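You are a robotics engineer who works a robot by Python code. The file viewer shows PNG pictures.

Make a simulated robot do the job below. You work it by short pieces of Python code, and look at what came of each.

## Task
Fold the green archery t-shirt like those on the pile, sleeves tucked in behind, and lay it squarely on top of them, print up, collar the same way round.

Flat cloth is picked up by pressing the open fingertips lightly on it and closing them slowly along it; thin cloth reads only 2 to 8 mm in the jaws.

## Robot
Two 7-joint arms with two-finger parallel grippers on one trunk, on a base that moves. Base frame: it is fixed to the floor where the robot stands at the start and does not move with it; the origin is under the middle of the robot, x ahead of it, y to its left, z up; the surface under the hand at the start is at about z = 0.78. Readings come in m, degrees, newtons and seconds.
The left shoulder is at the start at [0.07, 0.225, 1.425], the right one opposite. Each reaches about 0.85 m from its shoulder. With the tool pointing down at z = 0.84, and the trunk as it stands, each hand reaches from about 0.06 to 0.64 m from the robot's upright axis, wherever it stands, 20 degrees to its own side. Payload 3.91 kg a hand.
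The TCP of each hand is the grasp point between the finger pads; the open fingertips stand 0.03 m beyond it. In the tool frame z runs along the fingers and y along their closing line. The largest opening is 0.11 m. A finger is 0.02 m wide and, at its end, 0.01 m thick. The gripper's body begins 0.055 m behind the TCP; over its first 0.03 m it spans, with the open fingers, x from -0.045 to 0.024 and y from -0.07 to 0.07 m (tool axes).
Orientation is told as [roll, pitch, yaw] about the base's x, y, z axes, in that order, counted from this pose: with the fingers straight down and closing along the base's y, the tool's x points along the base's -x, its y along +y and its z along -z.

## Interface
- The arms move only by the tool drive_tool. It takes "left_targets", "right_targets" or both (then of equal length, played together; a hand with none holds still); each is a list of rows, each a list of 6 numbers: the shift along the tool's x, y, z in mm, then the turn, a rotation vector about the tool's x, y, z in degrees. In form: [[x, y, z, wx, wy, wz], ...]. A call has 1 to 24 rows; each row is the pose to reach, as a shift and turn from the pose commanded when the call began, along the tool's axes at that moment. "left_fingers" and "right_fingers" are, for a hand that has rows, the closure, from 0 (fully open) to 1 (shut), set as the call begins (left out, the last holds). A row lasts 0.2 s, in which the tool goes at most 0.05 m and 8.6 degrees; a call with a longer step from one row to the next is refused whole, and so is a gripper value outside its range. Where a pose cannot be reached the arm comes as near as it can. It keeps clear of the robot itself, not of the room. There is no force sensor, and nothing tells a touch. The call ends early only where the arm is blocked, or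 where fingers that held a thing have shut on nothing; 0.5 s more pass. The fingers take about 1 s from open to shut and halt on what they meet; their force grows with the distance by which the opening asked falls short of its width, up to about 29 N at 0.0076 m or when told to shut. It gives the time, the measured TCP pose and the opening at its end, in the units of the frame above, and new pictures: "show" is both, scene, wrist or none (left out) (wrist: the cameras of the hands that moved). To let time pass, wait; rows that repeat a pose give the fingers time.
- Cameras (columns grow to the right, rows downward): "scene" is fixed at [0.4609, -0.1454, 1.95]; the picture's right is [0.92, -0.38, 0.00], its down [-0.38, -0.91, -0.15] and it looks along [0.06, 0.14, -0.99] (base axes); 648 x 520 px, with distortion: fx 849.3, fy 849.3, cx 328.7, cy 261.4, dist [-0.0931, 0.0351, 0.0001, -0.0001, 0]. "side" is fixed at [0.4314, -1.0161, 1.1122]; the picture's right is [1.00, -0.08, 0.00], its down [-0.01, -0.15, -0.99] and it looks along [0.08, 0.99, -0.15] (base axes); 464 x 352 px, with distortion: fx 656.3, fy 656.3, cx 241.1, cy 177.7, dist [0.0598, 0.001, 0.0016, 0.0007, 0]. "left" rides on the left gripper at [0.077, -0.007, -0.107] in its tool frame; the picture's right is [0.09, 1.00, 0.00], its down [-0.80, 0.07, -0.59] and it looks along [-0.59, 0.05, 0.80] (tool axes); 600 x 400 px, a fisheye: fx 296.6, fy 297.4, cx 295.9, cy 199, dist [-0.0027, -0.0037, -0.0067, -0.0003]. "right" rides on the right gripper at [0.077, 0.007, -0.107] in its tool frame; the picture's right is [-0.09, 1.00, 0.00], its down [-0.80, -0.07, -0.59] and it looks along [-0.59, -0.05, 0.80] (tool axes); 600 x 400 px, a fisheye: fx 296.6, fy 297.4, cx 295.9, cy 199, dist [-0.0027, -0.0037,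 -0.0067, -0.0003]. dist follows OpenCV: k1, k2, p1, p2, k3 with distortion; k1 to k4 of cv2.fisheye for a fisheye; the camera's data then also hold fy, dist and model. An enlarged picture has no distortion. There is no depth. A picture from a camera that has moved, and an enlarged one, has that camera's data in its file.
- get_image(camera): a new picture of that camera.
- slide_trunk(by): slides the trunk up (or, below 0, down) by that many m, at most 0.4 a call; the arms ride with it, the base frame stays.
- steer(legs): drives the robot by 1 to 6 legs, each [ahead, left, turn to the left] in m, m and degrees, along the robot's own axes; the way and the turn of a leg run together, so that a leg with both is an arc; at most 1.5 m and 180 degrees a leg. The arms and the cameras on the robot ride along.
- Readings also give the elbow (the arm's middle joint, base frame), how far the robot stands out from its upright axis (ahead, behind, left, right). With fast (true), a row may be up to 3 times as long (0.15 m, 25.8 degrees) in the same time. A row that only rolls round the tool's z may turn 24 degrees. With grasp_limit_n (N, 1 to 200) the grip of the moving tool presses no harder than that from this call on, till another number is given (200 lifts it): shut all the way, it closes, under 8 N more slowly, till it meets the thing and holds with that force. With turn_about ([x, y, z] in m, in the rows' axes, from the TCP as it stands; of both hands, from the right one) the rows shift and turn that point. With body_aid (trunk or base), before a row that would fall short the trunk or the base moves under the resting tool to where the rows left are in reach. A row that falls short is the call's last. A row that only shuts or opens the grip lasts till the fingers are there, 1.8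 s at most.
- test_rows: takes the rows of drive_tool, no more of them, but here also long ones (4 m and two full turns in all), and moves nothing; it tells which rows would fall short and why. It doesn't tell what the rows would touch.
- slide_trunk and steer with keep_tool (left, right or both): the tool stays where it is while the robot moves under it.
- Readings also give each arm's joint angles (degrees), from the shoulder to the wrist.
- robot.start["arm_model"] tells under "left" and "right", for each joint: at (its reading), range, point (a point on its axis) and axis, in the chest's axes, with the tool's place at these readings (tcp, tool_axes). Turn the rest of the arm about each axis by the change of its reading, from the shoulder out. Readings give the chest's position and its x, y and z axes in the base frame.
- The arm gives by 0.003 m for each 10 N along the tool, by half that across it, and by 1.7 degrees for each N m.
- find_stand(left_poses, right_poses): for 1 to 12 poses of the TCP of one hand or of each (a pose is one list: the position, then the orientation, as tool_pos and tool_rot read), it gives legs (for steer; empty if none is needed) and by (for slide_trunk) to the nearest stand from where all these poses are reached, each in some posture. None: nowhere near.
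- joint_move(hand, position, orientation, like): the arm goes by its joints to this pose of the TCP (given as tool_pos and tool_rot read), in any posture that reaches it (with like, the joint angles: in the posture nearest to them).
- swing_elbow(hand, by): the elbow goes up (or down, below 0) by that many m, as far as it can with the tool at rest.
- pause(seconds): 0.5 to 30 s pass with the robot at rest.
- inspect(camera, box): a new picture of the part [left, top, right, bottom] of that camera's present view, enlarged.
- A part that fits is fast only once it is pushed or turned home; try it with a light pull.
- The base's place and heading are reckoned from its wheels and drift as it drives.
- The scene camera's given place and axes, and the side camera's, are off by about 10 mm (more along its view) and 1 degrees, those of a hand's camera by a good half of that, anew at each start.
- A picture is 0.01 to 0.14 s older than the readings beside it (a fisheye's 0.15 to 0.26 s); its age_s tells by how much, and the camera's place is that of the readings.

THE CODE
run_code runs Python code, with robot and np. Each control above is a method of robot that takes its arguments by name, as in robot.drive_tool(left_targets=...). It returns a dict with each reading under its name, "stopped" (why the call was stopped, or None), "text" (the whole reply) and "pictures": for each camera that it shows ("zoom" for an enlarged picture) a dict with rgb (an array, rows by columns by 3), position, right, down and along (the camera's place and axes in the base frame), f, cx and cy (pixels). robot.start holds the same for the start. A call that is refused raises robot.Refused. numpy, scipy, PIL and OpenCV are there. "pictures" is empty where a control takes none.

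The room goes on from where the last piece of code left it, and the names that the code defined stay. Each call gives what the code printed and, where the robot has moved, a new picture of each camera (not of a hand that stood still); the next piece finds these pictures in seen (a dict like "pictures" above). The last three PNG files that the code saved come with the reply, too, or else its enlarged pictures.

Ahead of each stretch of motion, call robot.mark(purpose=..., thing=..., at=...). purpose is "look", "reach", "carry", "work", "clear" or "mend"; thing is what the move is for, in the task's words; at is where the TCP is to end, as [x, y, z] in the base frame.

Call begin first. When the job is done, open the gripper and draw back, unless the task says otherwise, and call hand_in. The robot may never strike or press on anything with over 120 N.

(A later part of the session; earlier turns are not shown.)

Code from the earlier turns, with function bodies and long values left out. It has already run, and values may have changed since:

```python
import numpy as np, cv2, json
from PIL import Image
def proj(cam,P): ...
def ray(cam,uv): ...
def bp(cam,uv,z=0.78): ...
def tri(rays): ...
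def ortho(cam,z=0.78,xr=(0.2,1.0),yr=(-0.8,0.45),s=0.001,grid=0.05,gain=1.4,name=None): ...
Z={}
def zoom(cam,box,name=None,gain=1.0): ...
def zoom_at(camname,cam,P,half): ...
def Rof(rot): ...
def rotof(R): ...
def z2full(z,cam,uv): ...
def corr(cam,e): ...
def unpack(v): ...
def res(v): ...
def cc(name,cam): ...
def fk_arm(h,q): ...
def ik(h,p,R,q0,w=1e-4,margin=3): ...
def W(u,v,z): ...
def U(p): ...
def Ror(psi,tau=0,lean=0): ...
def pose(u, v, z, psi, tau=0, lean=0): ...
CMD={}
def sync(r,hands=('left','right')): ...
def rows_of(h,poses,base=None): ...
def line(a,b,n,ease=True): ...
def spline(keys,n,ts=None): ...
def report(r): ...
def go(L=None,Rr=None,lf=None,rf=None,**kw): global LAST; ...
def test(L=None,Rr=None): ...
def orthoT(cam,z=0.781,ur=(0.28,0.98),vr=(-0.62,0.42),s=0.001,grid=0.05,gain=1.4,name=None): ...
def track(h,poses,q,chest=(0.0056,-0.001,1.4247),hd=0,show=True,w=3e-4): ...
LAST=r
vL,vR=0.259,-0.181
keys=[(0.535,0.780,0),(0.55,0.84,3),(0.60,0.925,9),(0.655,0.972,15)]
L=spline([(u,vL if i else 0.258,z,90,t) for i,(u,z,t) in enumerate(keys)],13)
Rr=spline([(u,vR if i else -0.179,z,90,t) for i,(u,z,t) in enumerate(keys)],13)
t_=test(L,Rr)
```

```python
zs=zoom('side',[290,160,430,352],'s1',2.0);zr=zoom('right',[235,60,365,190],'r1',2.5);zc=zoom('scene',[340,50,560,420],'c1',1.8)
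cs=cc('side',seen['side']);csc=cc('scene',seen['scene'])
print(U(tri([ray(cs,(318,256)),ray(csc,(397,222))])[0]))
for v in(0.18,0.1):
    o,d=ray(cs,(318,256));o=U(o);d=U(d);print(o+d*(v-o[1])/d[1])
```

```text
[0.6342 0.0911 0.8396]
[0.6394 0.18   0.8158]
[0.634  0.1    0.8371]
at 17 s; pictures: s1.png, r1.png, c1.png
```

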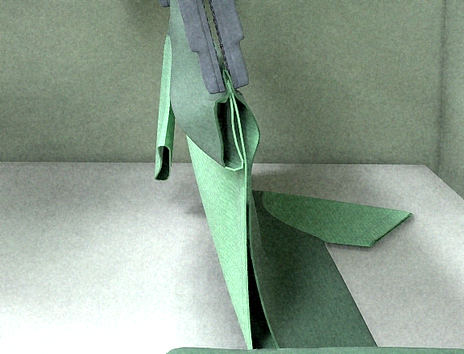

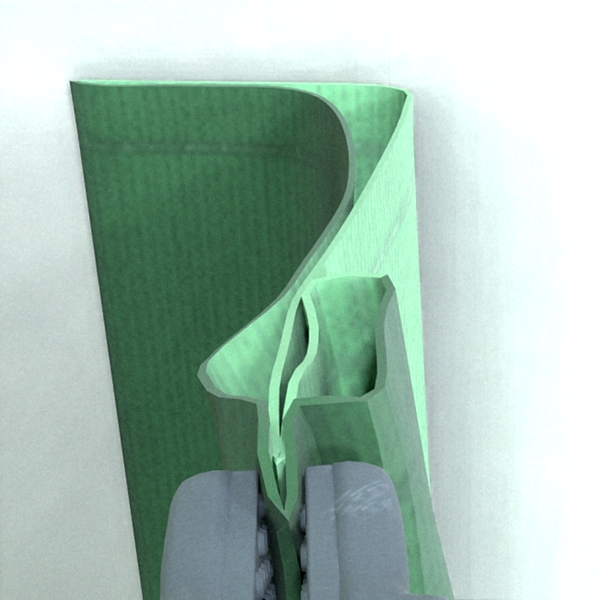

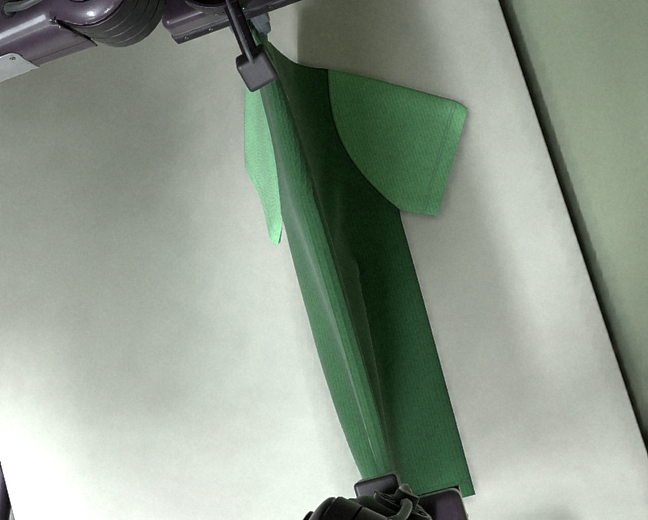

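```python
keys=[(0.655,0.972,15),(0.628,0.935,19),(0.56,0.868,26),(0.505,0.828,32),(0.46,0.804,37),(0.428,0.794,40)]
L=spline([(u,vL,z,90,t) for u,z,t in keys],17);Rr=spline([(u,vR,z,90,t) for u,z,t in keys],17)
t_=test(L,Rr)
if 'every row' in t_['text']:
    robot.mark(purpose='work',thing='green archery t-shirt, fold the near side and sleeve in behind',at=[float(x) for x in L[-1][0]])
    r=go(L,Rr)
    zs=zoom('scene',[160,60,580,490]);orthoT(cc('scene',zs),z=0.785,ur=(0.3,0.9),vr=(-0.3,0.4),s=0.0007,name='o1.png')
    zr=zoom('right',[100,30,380,230],'r1',2.2)
```

```text
every row is in reach
t 20.5 stopped None out [0.47, 0.26, 0.29, 0.56] chest [0.0033, -0.0011, 1.2853]
left tip [0.4278 0.2589 0.7935] err mm [-0.2 -0.  -0.5] deg 0.2 open 0.0037 q [-25.5, -7.6, 5.2, 112.0, -9.2, -46.9, 81.9] elb [-0.04, 0.187, 1.008]
right tip [ 0.4288 -0.1807  0.7931] err mm [ 0.9  0.2 -0.9] deg 0.2 open 0.004 q [64.3, 59.3, -132.0, 118.2, 21.6, -59.6, 8.4] elb [0.214, -0.475, 1.201]
at 21 s; pictures: scene, right, left, side, o1.png, r1.png
```

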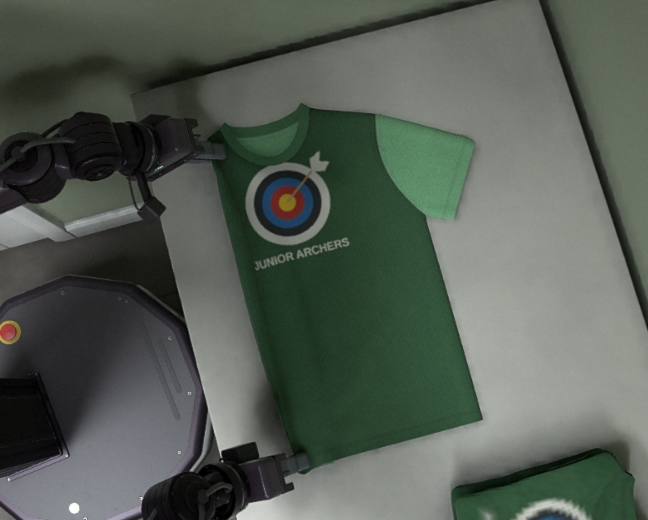

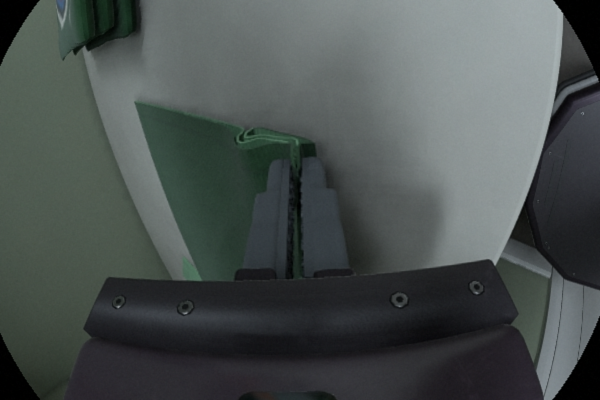

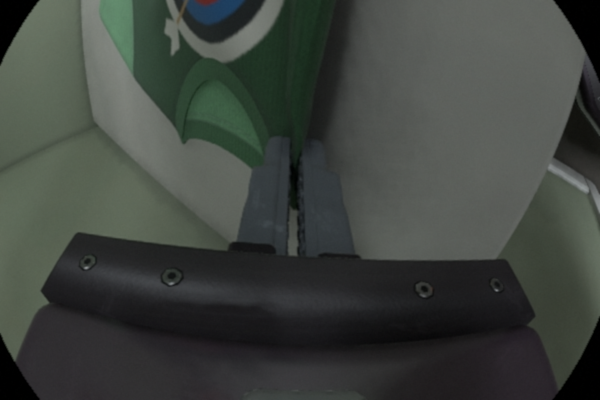

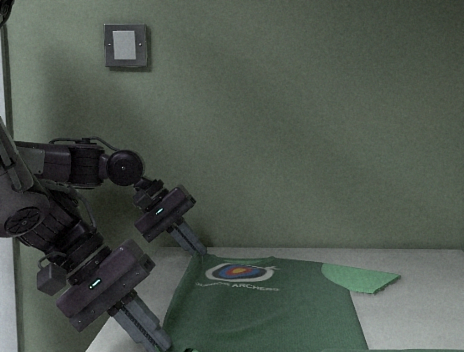

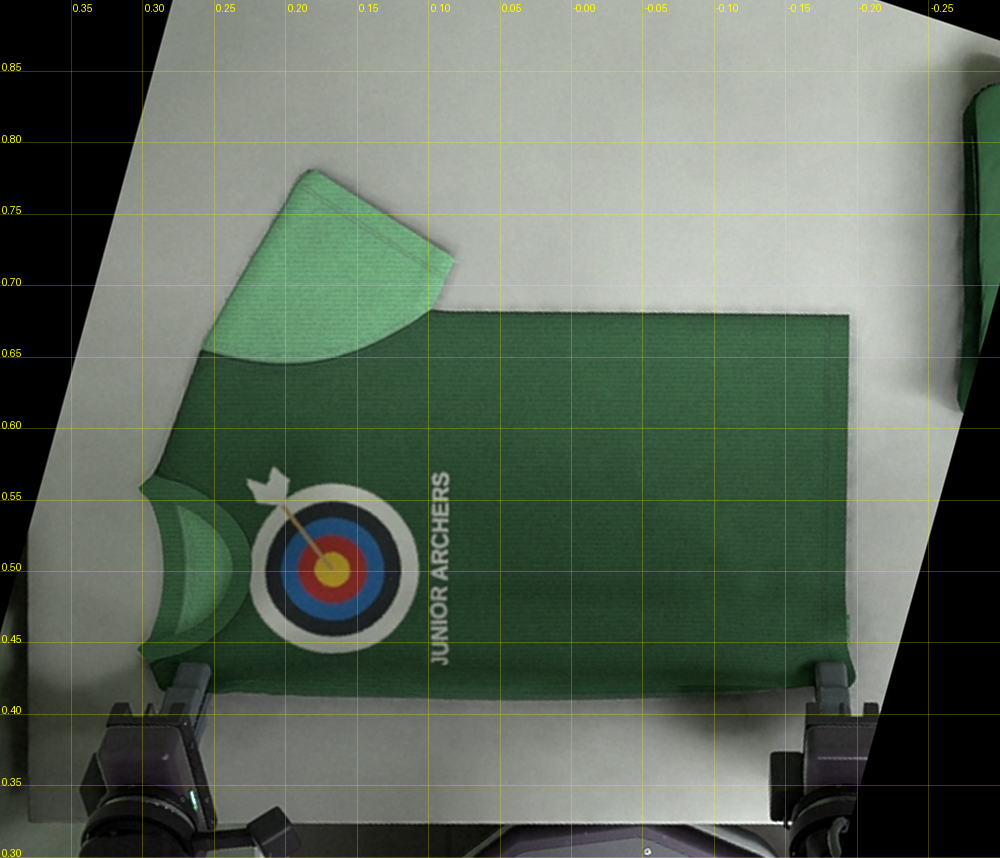

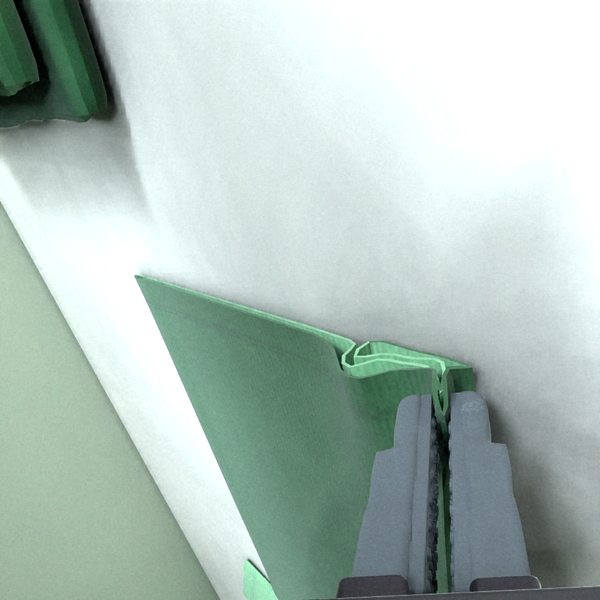

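```python
zr=zoom('right',[215,100,330,185],'r1',2.2);zs=zoom('side',[150,240,300,352],'s1',2.0)
print(U(bp(cc('right',Z['r1']),(300,300),0.78)))
```

```text
[ 0.4599 -0.1876  0.78  ]
at 21 s; pictures: r1.png, s1.png
```

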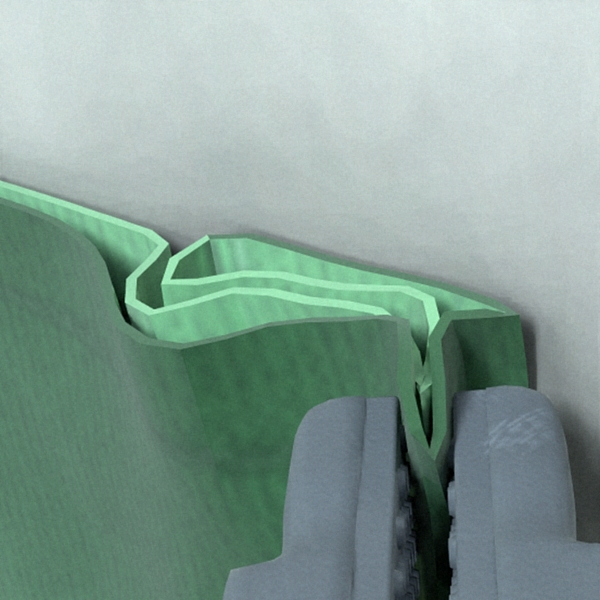

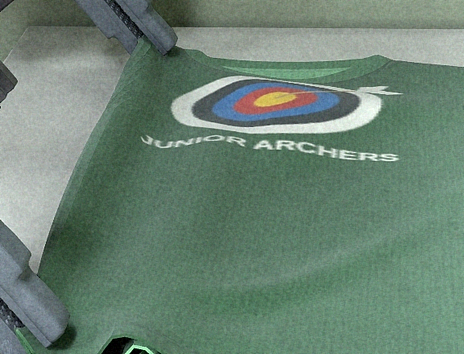

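```python
robot.mark(purpose='clear',thing='green archery t-shirt, near fold',at=[float(x) for x in pose(0.40,vL,0.835,90,35)[0]])
r=go([CMD['left']],[CMD['right']],lf=0.8,rf=0.8)
keys=[(0.428,0.794,40),(0.408,0.818,39),(0.405,0.845,33),(0.47,0.865,20),(0.56,0.85,6),(0.60,0.818,0)]
L=spline([(u,0.258,z,90,t) for u,z,t in keys],16);Rr=spline([(u-0.003*(i>3),-0.179,z,90,t) for i,(u,z,t) in enumerate(keys)],16)
t_=test(L,Rr)
if 'every row' in t_['text'] and min(r['left_opening'],r['right_opening'])>0.015:
    r=go(L[:3],Rr[:3])
    robot.mark(purpose='reach',thing='green archery t-shirt, far side fold line',at=[float(x) for x in pose(0.60,0.258,0.78,90)[0]])
    r=go(L[3:],Rr[3:],lf=0.545,rf=0.545)
    zs=zoom('scene',[160,60,580,490]);orthoT(cc('scene',zs),z=0.785,ur=(0.3,0.9),vr=(-0.3,0.4),s=0.0007,name='o1.png')
    orthoT(cc('right',seen['right']),z=0.783,ur=(0.35,0.8),vr=(-0.3,0.0),s=0.0005,name='o2.png',gain=2)
    orthoT(cc('left',seen['left']),z=0.783,ur=(0.35,0.8),vr=(0.1,0.4),s=0.0005,name='o3.png',gain=2)
```

```text
t 22.3 stopped None out [0.48, 0.26, 0.29, 0.56] chest [0.0027, -0.001, 1.2853]
left tip [0.4284 0.259  0.7935] err mm [ 0.3 -0.  -0.6] deg 0.2 open 0.0218 q [-25.4, -7.6, 5.2, 111.8, -9.2, -46.6, 81.8] elb [-0.04, 0.187, 1.008]
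right tip [ 0.429  -0.181   0.7937] err mm [ 1.  -0.1 -0.4] deg 0.2 open 0.0216 q [64.4, 59.4, -132.1, 118.2, 21.8, -59.5, 8.3] elb [0.213, -0.476, 1.202]
every row is in reach
t 23.4 stopped None out [0.45, 0.26, 0.29, 0.57] chest [0.003, -0.0012, 1.2851]
left tip [0.4058 0.2575 0.8396] err mm [ 0.5 -0.5 -1.1] deg 0.2 open 0.0218 q [-27.2, -8.0, 4.2, 122.4, -8.9, -61.0, 82.6] elb [-0.048, 0.185, 1.012]
right tip [ 0.4058 -0.1783  0.8394] err mm [ 0.7  0.7 -0.9] deg 0.3 open 0.022 q [55.4, 70.8, -110.3, 129.6, -4.6, -61.8, 16.7] elb [0.162, -0.502, 1.214]
t 27.0 stopped None out [0.69, 0.26, 0.28, 0.44] chest [0.0068, -0.0009, 1.2851]
left tip [0.6016 0.2572 0.8168] err mm [ 1.3 -1.1 -1.2] deg 0.4 open 0.0497 q [36.5, -2.9, -4.3, 54.0, 1.7, -90.0, 86.1] elb [0.264, 0.208, 1.056]
right tip [ 0.5986 -0.1793  0.8165] err mm [ 1.5 -0.4 -1.5] deg 0.2 open 0.0499 q [68.5, 32.8, -84.8, 58.2, -74.4, -12.0, 30.5] elb [0.315, -0.371, 1.191]
at 27 s; pictures: scene, right, left, side, o1.png, o2.png, o3.png
```

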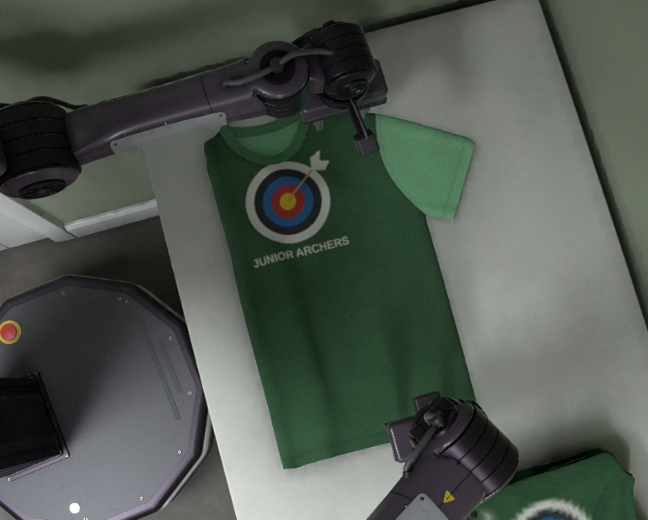

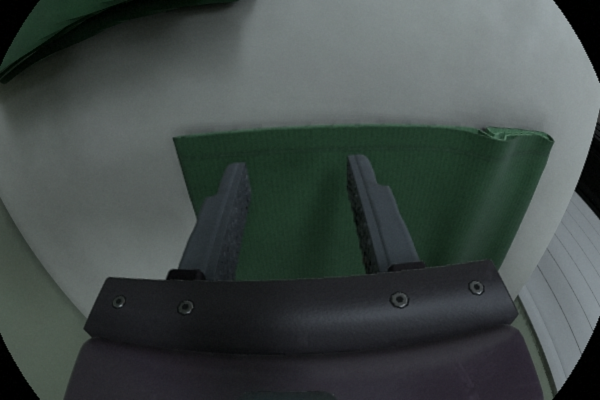

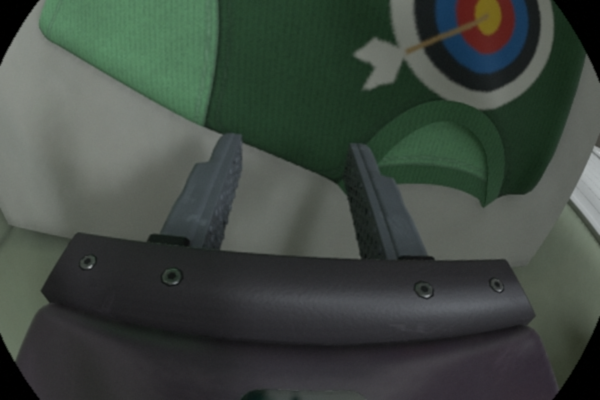

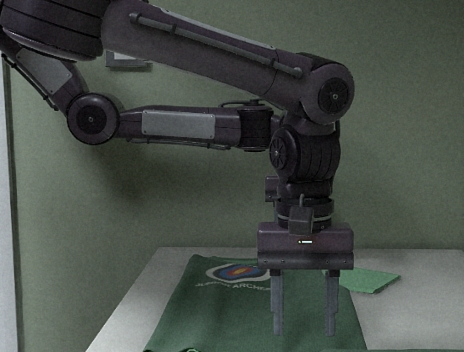

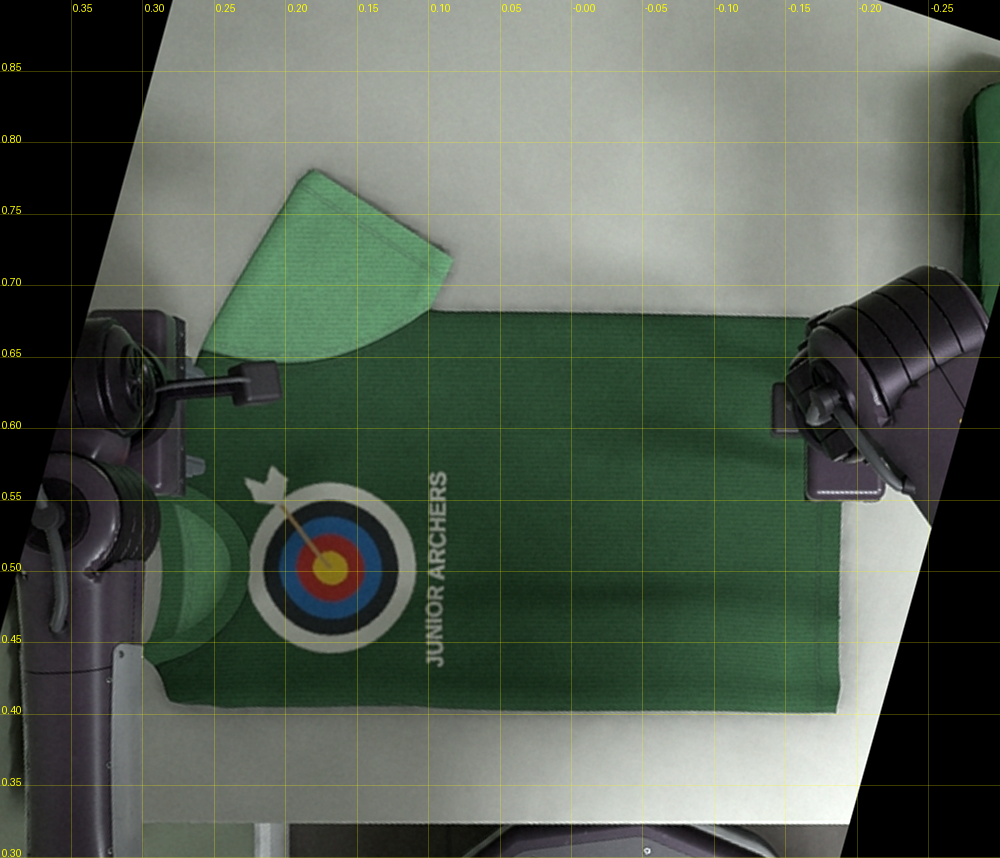

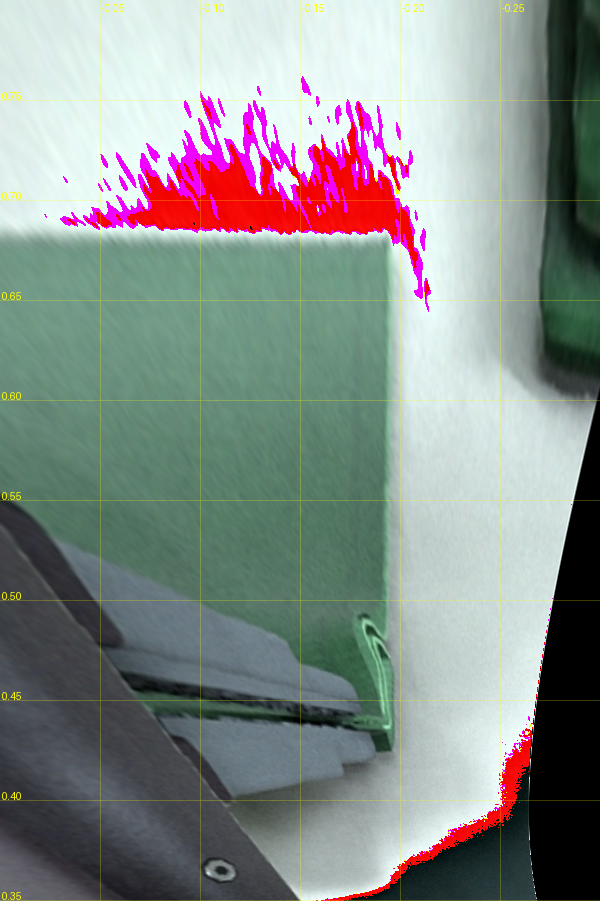

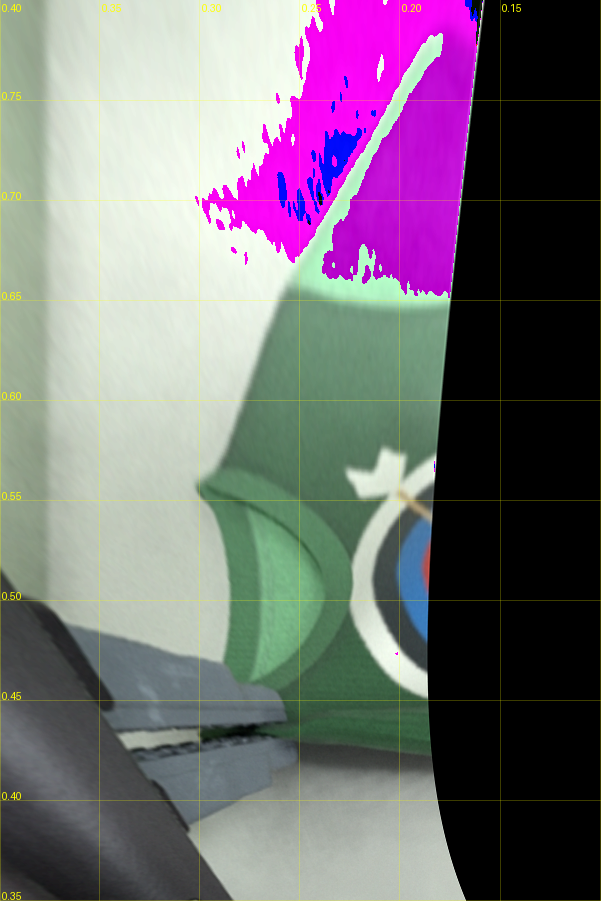

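```python
a=orthoT(cc('right',seen['right']),z=0.783,ur=(0.35,0.8),vr=(-0.3,-0.05),s=0.0005,gain=1.8)
b=orthoT(cc('left',seen['left']),z=0.783,ur=(0.35,0.8),vr=(0.15,0.4),s=0.0005,gain=1.8)
Image.fromarray(np.hstack([np.array(b)[:900],np.array(a)[:900]])).save('o2.png')
ks=[(0.597,0.78,0),(0.58,0.84,3),(0.52,0.925,12),(0.44,0.97,20),(0.41,0.978,22),(0.44,0.925,15),(0.50,0.86,5),(0.55,0.815,-5),(0.58,0.793,-12)]
test([pose(u,0.259,z,90,t) for u,z,t in ks],[pose(u,-0.176,z,90,t) for u,z,t in ks])
for h,v in(('left',0.259),('right',-0.176)):
    track(h,[pose(u,v,z,90,t) for u,z,t in ks],LAST[h+'_joint angles'],chest=LAST['chest position'])
```

```text
every row is in reach
left [0.597 0.259 0.78 ] e 0.0 [ 38.  -3.  -4.  45.  -1. -83.  88.] elb [0.24 0.24 1.06]
left [0.58  0.259 0.84 ] e 0.0 [ 31.  -2.  -0.  66. -19. -94. 102.] elb [0.21 0.24 1.04]
left [0.52  0.259 0.925] e 0.0 [  16.   -6.    3.   99.  -19. -104.   99.] elb [0.15 0.22 1.  ]
left [0.44  0.259 0.97 ] e 0.0 [   1.  -14.    9.  125.  -28. -106.   98.] elb [0.08 0.17 0.99]
left [0.41  0.259 0.978] e 0.0 [  -4.  -20.   12.  132.  -36. -106.   98.] elb [0.06 0.14 1.  ]
left [0.44  0.259 0.925] e 0.0 [   0.  -10.    7.  118.  -26. -104.   99.] elb [0.07 0.18 0.99]
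left [0.5   0.259 0.86 ] e 0.0 [  13.   -0.   -6.   93.    6. -101.   82.] elb [0.13 0.24 1.  ]
left [0.55  0.259 0.815] e 0.0 [ 30.  -2.  -4.  63.   1. -98.  87.] elb [0.21 0.24 1.04]
left [0.58  0.259 0.793] e 0.0 [ 48.  -3.  -4.  31.   0. -91.  87.] elb [0.28 0.24 1.1 ]
right [ 0.597 -0.176  0.78 ] e 0.0 [ 66.  28. -87.  50. -70. -11.  26.] elb [ 0.36 -0.31  1.17]
right [ 0.58  -0.176  0.84 ] e 0.0 [ 68.  39. -83.  70. -75. -15.  36.] elb [ 0.35 -0.35  1.2 ]
right [ 0.52  -0.176  0.925] e 0.0 [ 73.  54. -82. 105. -80. -21.  55.] elb [ 0.31 -0.42  1.23]
right [ 0.44  -0.176  0.97 ] e 0.0 [ 83.  65. -91. 132. -81. -26.  73.] elb [ 0.28 -0.46  1.27]
right [ 0.41  -0.176  0.978] e 0.0 [ 90.  66. -98. 140. -81. -27.  80.] elb [ 0.27 -0.46  1.28]
right [ 0.44  -0.176  0.925] e 0.0 [ 82.  62. -97. 125. -75. -25.  68.] elb [ 0.29 -0.45  1.26]
right [ 0.5   -0.176  0.86 ] e 0.0 [ 76.  51. -96.  98. -71. -15.  53.] elb [ 0.32 -0.41  1.23]
right [ 0.55  -0.176  0.815] e 0.0 [  75.   35. -101.   67.  -71.   -0.   40.] elb [ 0.37 -0.34  1.22]
right [ 0.58  -0.176  0.793] e 0.0 [  76.   16. -116.   35.  -72.   21.   30.] elb [ 0.39 -0.24  1.21]
at 27 s; pictures: scene, side, o2.png
```

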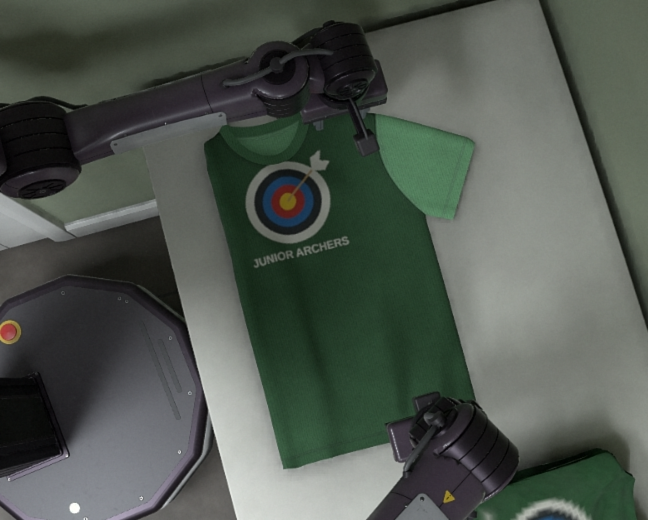

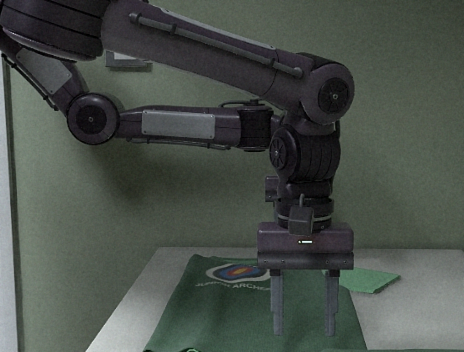

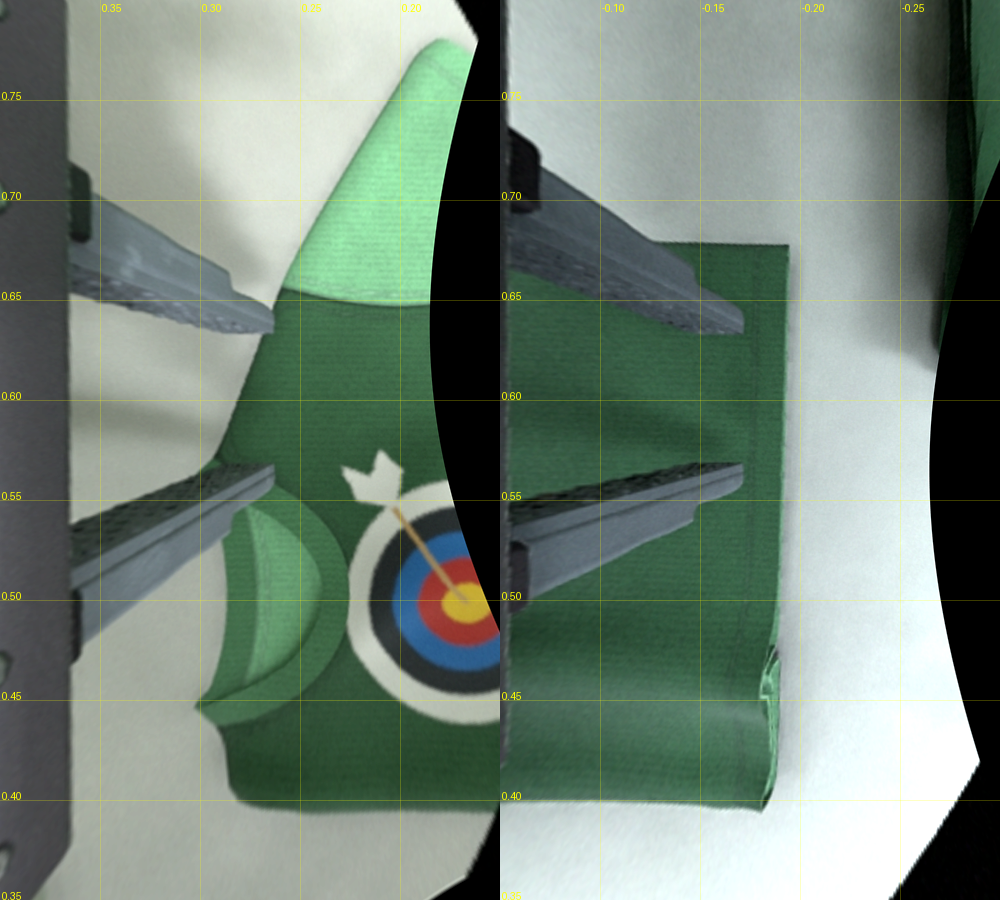

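```python
L=line(CMD['left'],pose(0.598,0.258,0.7795,90),4);Rr=line(CMD['right'],pose(0.594,-0.175,0.7797,90),4)
r=go(L,Rr)
robot.mark(purpose='work',thing='green archery t-shirt, pinch the far fold line',at=[float(x) for x in CMD['left'][0]])
r=go([CMD['left']],[CMD['right']],lf=1,rf=1,grasp_limit_n=28)
zoom('right',[220,90,390,260],'r1',2.5);zoom('left',[210,90,380,260],'l1',2.5)
zs=zoom('scene',[160,60,580,490]);orthoT(cc('scene',zs),z=0.785,ur=(0.3,0.9),vr=(-0.3,0.4),s=0.0007,name='o1.png')
```

```text
t 28.3 stopped None out [0.69, 0.26, 0.28, 0.42] chest [0.0041, -0.0008, 1.2855]
left tip [0.5993 0.2576 0.7817] err mm [ 1.1 -0.6  2.2] deg 0.4 open 0.0497 q [37.4, -3.1, -4.0, 46.6, 2.0, -83.7, 85.6] elb [0.268, 0.207, 1.06]
right tip [ 0.5957 -0.1757  0.7823] err mm [ 1.5 -0.8  2.6] deg 0.3 open 0.0499 q [65.7, 29.6, -86.0, 52.7, -70.2, -11.9, 27.8] elb [0.317, -0.356, 1.175]
t 33.5 stopped None out [0.69, 0.26, 0.28, 0.42] chest [0.004, -0.0005, 1.2852]
left tip [0.5995 0.2574 0.7818] err mm [ 1.3 -0.8  2.3] deg 0.3 open 0.0046 q [37.5, -3.2, -4.0, 46.5, 2.1, -83.7, 85.6] elb [0.268, 0.207, 1.06]
right tip [ 0.596  -0.1742  0.7823] err mm [2.  0.6 2.6] deg 0.2 open 0.0037 q [65.7, 29.5, -85.9, 52.4, -70.2, -11.8, 27.7] elb [0.318, -0.355, 1.175]
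at 34 s; pictures: scene, right, left, side, r1.png, l1.png, o1.png
```

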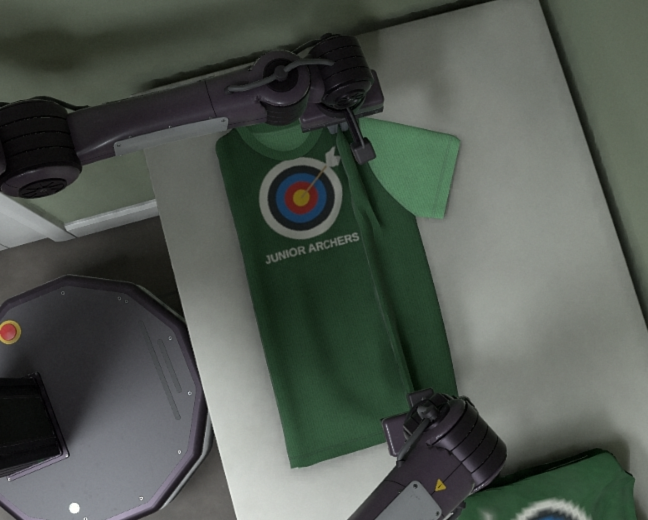

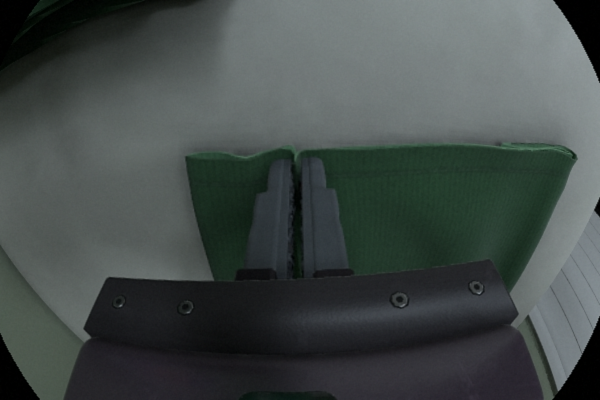

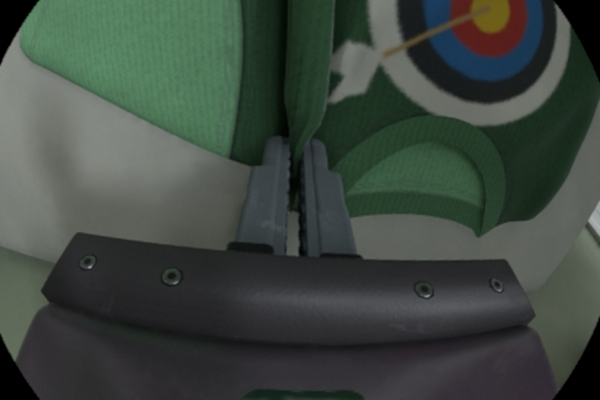

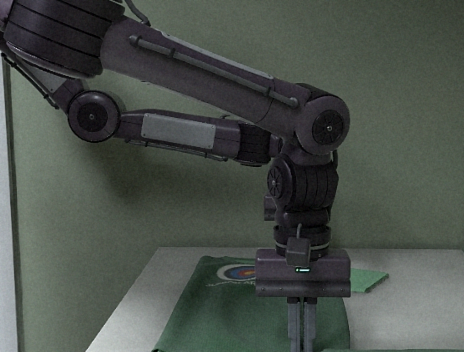

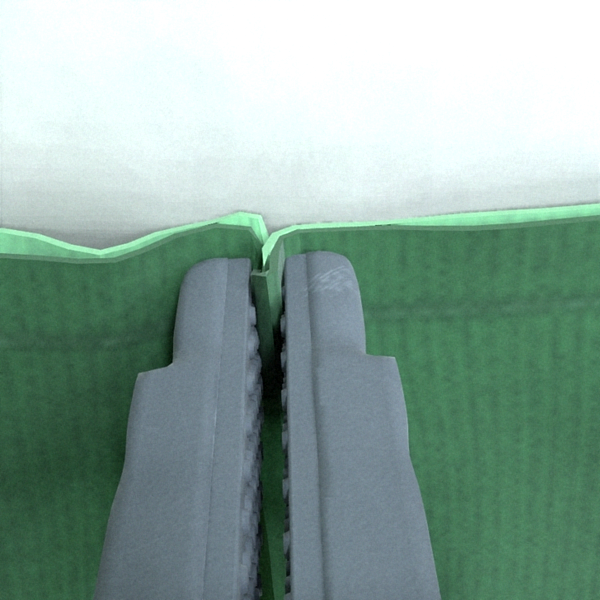

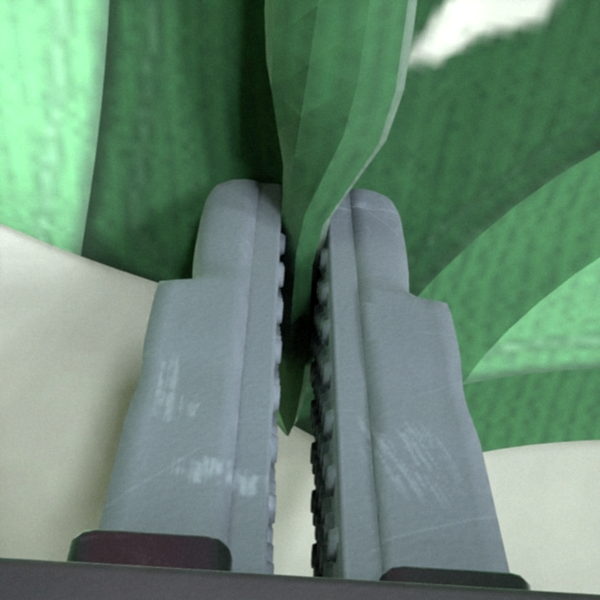

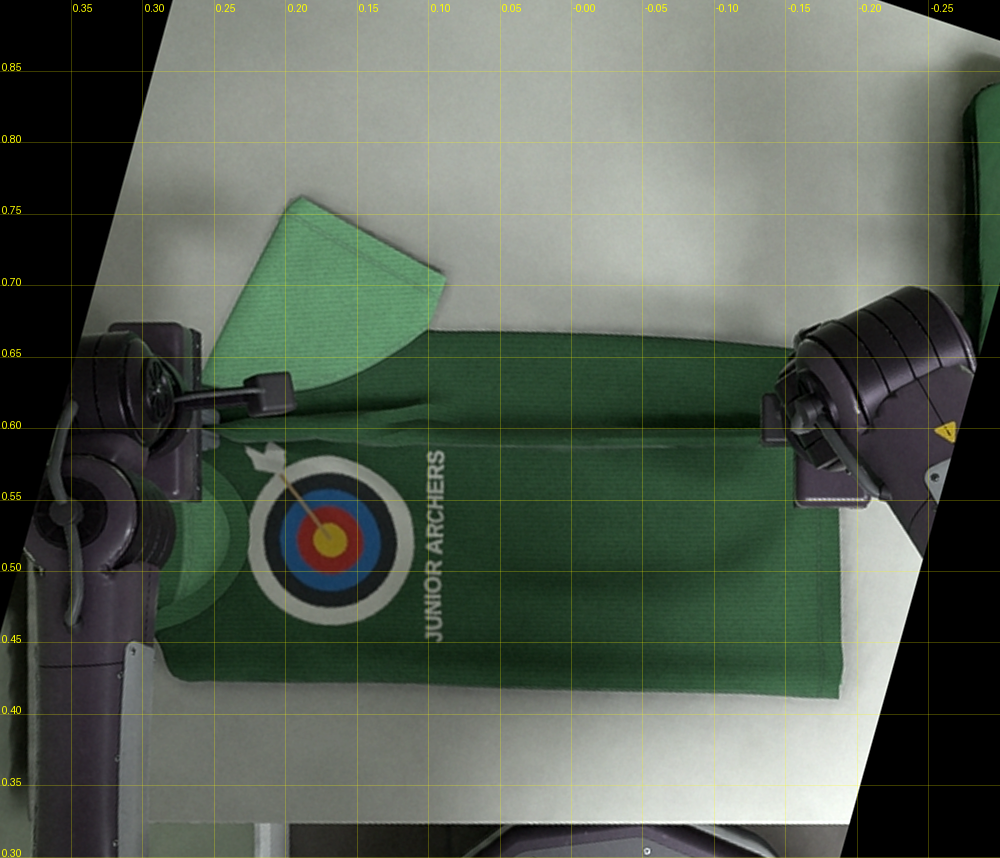

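```python
zr=zoom('right',[270,135,325,190],'r1',3.0)
zr2=zoom('right',[470,110,590,200],'r2',2.5)
c=cc('right',Z['r2'])
```

```text
at 34 s; pictures: r1.png, r2.png
```

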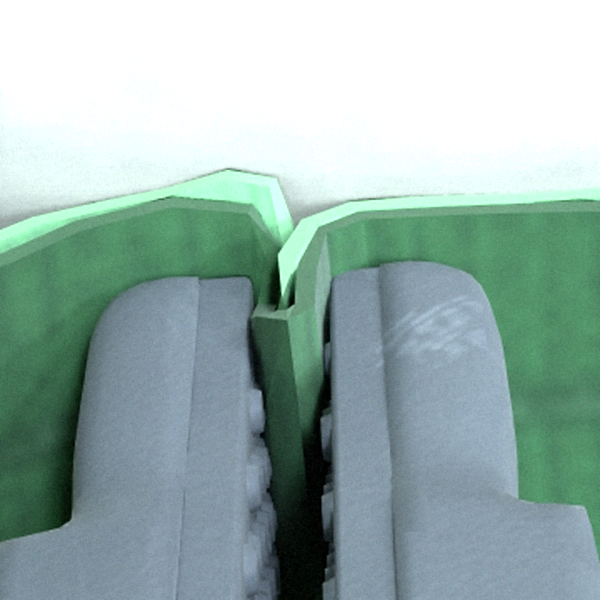

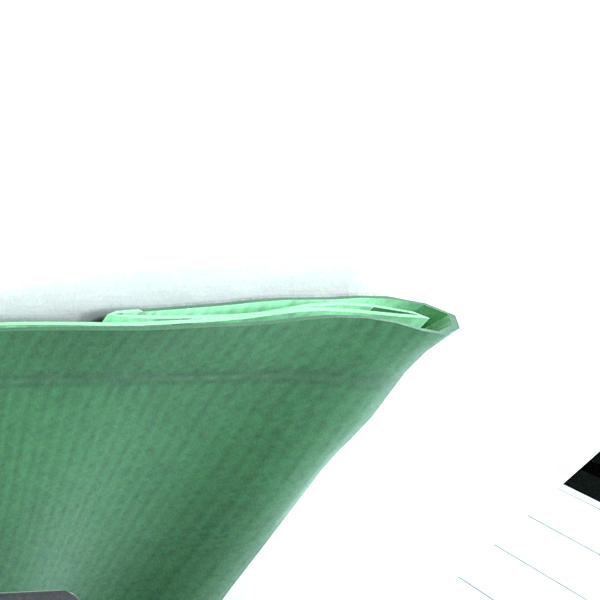

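```python
vL,vR=0.259,-0.177
for tt,ut in[(12,0.405),(16,0.41),(20,0.415),(20,0.425)]:
    keys=[(0.598,0.780,0),(0.586,0.835,2),(0.537,0.905,7),(0.468,0.95,tt-2),(ut,0.963,tt)]
    L=spline([(u,vL if i else 0.258,z,90,t) for i,(u,z,t) in enumerate(keys)],15);Rr=spline([(u-0.004,vR if i else -0.175,z,90,t) for i,(u,z,t) in enumerate(keys)],15)
    t_=test(L,Rr)
    if 'every row' in t_['text']:print(tt,ut);break
for h,P in(('left',L),('right',Rr)):
    track(h,P[2::3],LAST[h+'_joint angles'],chest=LAST['chest position'])
```

```text
every row is in reach
12 0.405
left [0.585 0.259 0.837] e 0.0 [ 32.  -3.  -5.  62.   5. -93.  83.] elb [0.22 0.24 1.04]
left [0.555 0.259 0.885] e 0.0 [  26.   -0.   -9.   80.   19. -101.   73.] elb [0.19 0.25 1.02]
left [0.514 0.259 0.925] e 0.0 [  19.    4.  -13.   97.   25. -108.   70.] elb [0.15 0.27 1.01]
left [0.462 0.259 0.952] e 0.1 [   9.   -1.   -3.  112.    1. -112.   85.] elb [0.11 0.24 0.99]
left [0.405 0.259 0.963] e 4.3 [  -2.   -1.   -2.  127.    0. -112.   85.] elb [0.05 0.23 0.99]
right [ 0.581 -0.177  0.837] e 0.0 [ 69.  37. -84.  67. -75. -14.  35.] elb [ 0.35 -0.35  1.2 ]
right [ 0.551 -0.177  0.885] e 0.0 [ 73.  46. -85.  86. -78. -15.  45.] elb [ 0.33 -0.39  1.22]
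right [ 0.51  -0.177  0.925] e 0.0 [ 79.  53. -89. 103. -79. -15.  56.] elb [ 0.32 -0.42  1.25]
right [ 0.458 -0.177  0.952] e 0.0 [ 86.  60. -95. 119. -80. -15.  66.] elb [ 0.3  -0.44  1.27]
right [ 0.401 -0.177  0.963] e 0.0 [  91.   64. -100.  133.  -81.  -17.   76.] elb [ 0.28 -0.45  1.29]
at 34 s; pictures: scene, side
```

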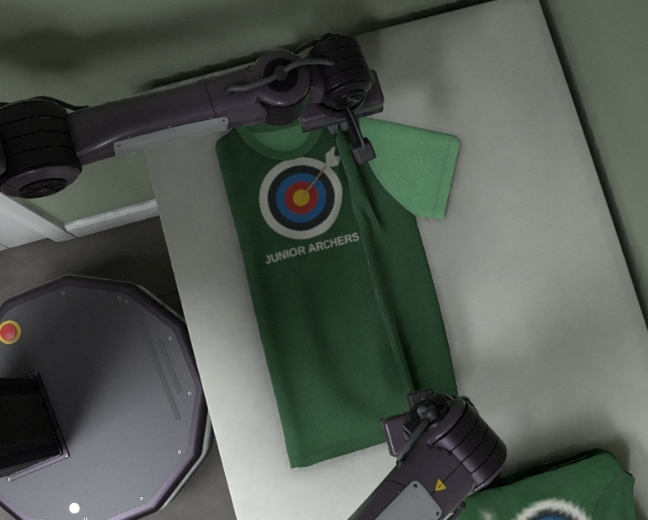

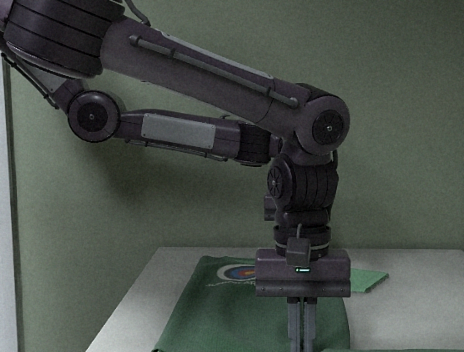

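```python
def kk(tt):return [(0.598,0.780,0),(0.586,0.835,3),(0.537,0.905,tt*0.55),(0.468,0.95,tt*0.88),(0.405,0.963,tt)]
ts=np.array([0,0.21,0.5,0.78,1.0])
L=spline([(u,vL if i else 0.258,z,90,t) for i,(u,z,t) in enumerate(kk(20))],15,ts);Rr=spline([(u-0.004,vR if i else -0.175,z,90,t) for i,(u,z,t) in enumerate(kk(15))],15,ts)
t_=test(L,Rr)
if 'every row' in t_['text']:
    robot.mark(purpose='work',thing='green archery t-shirt, fold the far side and sleeve in behind',at=[float(x) for x in L[-1][0]])
    r=go(L,Rr)
    zoom('side',[110,160,330,352],'s1',1.8);zoom('scene',[150,60,450,490],'c1',1.6);zoom('right',[200,40,400,240],'r1',2.2)
```

```text
every row is in reach
t 37.0 stopped None out [0.46, 0.26, 0.28, 0.55] chest [0.0027, -0.001, 1.2841]
left tip [0.4047 0.2587 0.9622] err mm [-0.4 -0.1 -0.8] deg 0.3 open 0.0046 q [-8.1, -3.5, -0.4, 132.1, -1.8, -104.0, 83.4] elb [0.048, 0.207, 0.985]
right tip [ 0.4015 -0.177   0.9618] err mm [ 0.5  0.1 -1.2] deg 0.3 open 0.0037 q [98.9, 63.6, -108.4, 136.6, -77.3, -19.6, 78.9] elb [0.219, -0.485, 1.301]
at 38 s; pictures: scene, right, left, side, s1.png, c1.png, r1.png
```

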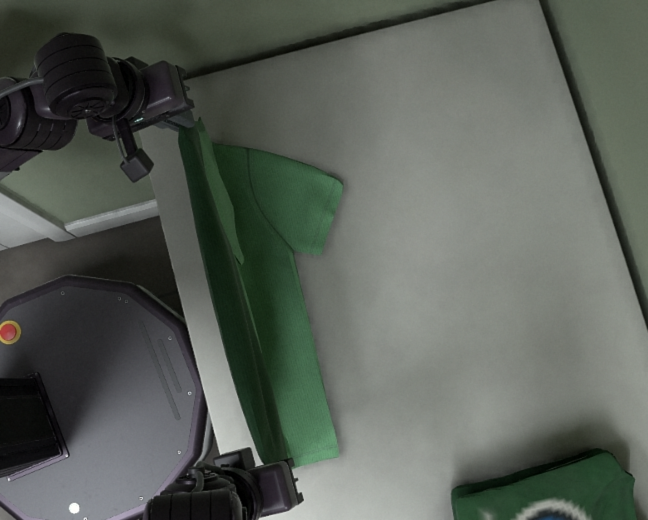

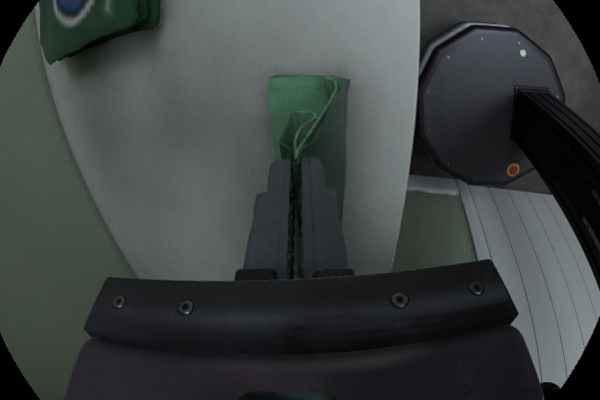

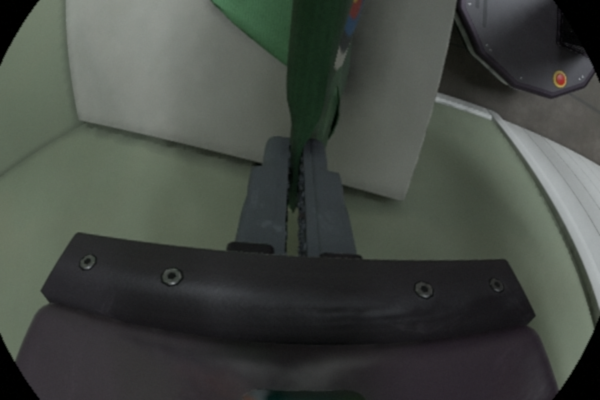

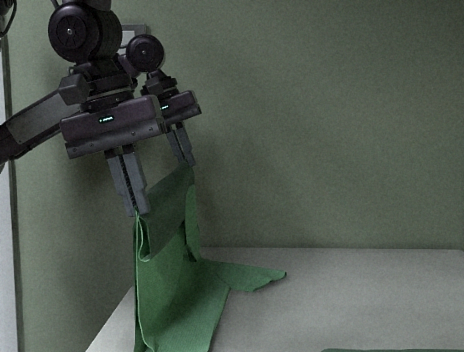

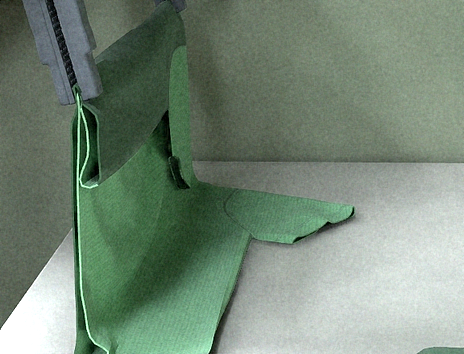

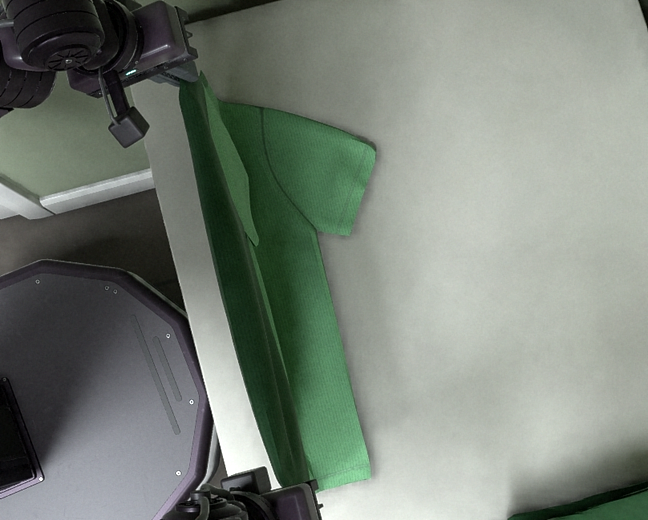

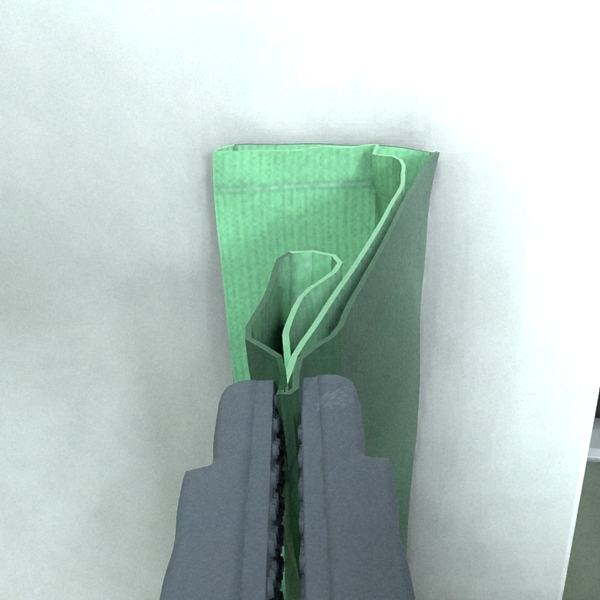

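```python
cs=cc('side',Z['s1']);csc=cc('scene',Z['c1'])
print('first sleeve tip',U(tri([ray(cs,(353,207)),ray(csc,(376,149))])[0]))
print('hang underarm corner',U(tri([ray(cs,(175,160)),ray(csc,(256,245))])[0]))
o,d=ray(cs,(192,187));o=U(o);d=U(d);print('hang tip',o+d*(0.185-o[1])/d[1])
orthoT(csc,z=0.783,ur=(0.3,0.7),vr=(-0.25,0.35),s=0.0006,name='o1.png')
zoom('side',[165,200,245,280],'s2',2.2)
```

```text
first sleeve tip [0.5836 0.1728 0.7887]
hang underarm corner [0.4245 0.09   0.8537]
hang tip [0.4286 0.185  0.8032]
at 39 s; pictures: o1.png, s2.png
```

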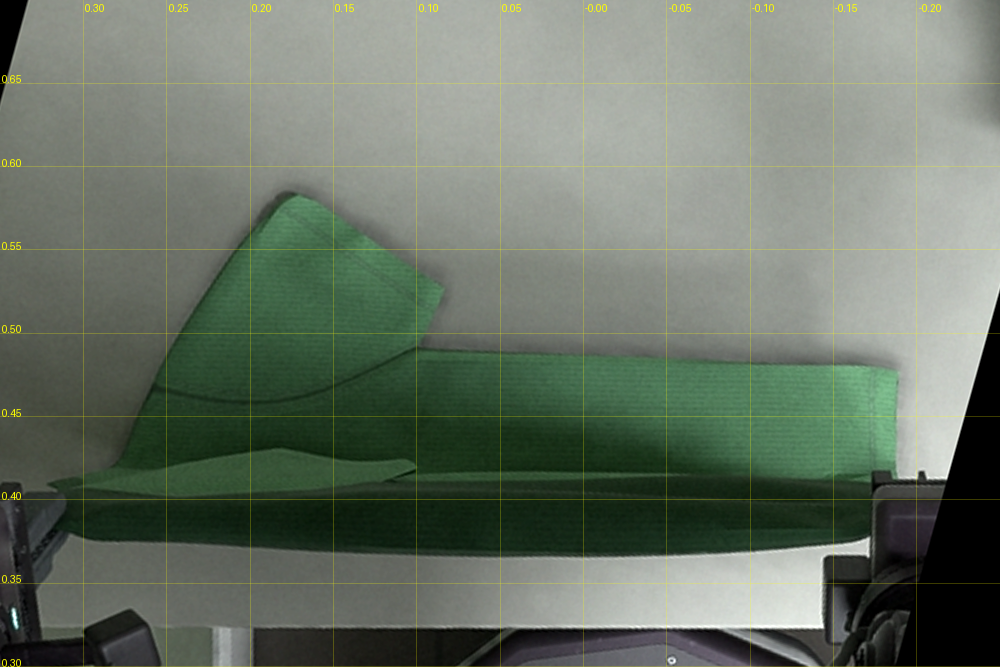

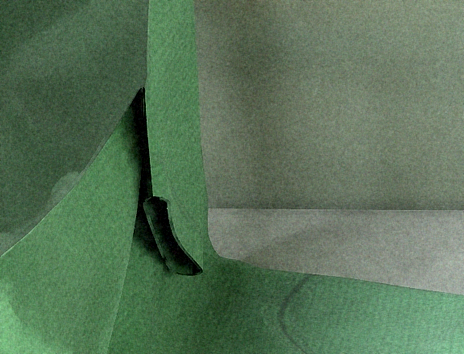

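```python
def kk(t0):return [(0.405,0.963,t0),(0.426,0.943,t0*0.75),(0.487,0.887,6),(0.542,0.837,-2),(0.576,0.809,-7),(0.597,0.795,-10)]
ts=np.array([0,0.13,0.42,0.68,0.86,1.0])
L=spline([(u,vL,z,90,t) for u,z,t in kk(20)],16,ts);Rr=spline([(u-0.004,vR,z,90,t) for u,z,t in kk(15)],16,ts)
t_=test(L,Rr)
if 'every row' in t_['text']:
    robot.mark(purpose='work',thing='green archery t-shirt, fold the far side and sleeve in behind',at=[float(x) for x in L[-1][0]])
    r=go(L,Rr)
    zs=zoom('scene',[160,60,580,490]);orthoT(cc('scene',zs),z=0.79,ur=(0.3,0.75),vr=(-0.3,0.4),s=0.0007,name='o1.png')
    zoom('right',[250,90,590,230],'r1',2.2);zoom('side',[130,230,370,352],'s1',2.0)
```

```text
every row is in reach
t 43.3 stopped None out [0.71, 0.26, 0.28, 0.38] chest [0.0066, -0.0007, 1.2844]
left tip [0.5974 0.258  0.7941] err mm [ 0.2 -1.1 -0.8] deg 0.2 open 0.0044 q [49.4, -3.5, -3.7, 29.2, -0.8, -88.2, 88.3] elb [0.31, 0.205, 1.105]
right tip [ 0.5946 -0.1773  0.7942] err mm [ 1.4 -0.5 -0.7] deg 0.4 open 0.0035 q [78.3, 18.1, -117.9, 39.7, -68.4, 21.1, 33.6] elb [0.353, -0.301, 1.216]
at 43 s; pictures: scene, right, left, side, o1.png, r1.png, s1.png
```

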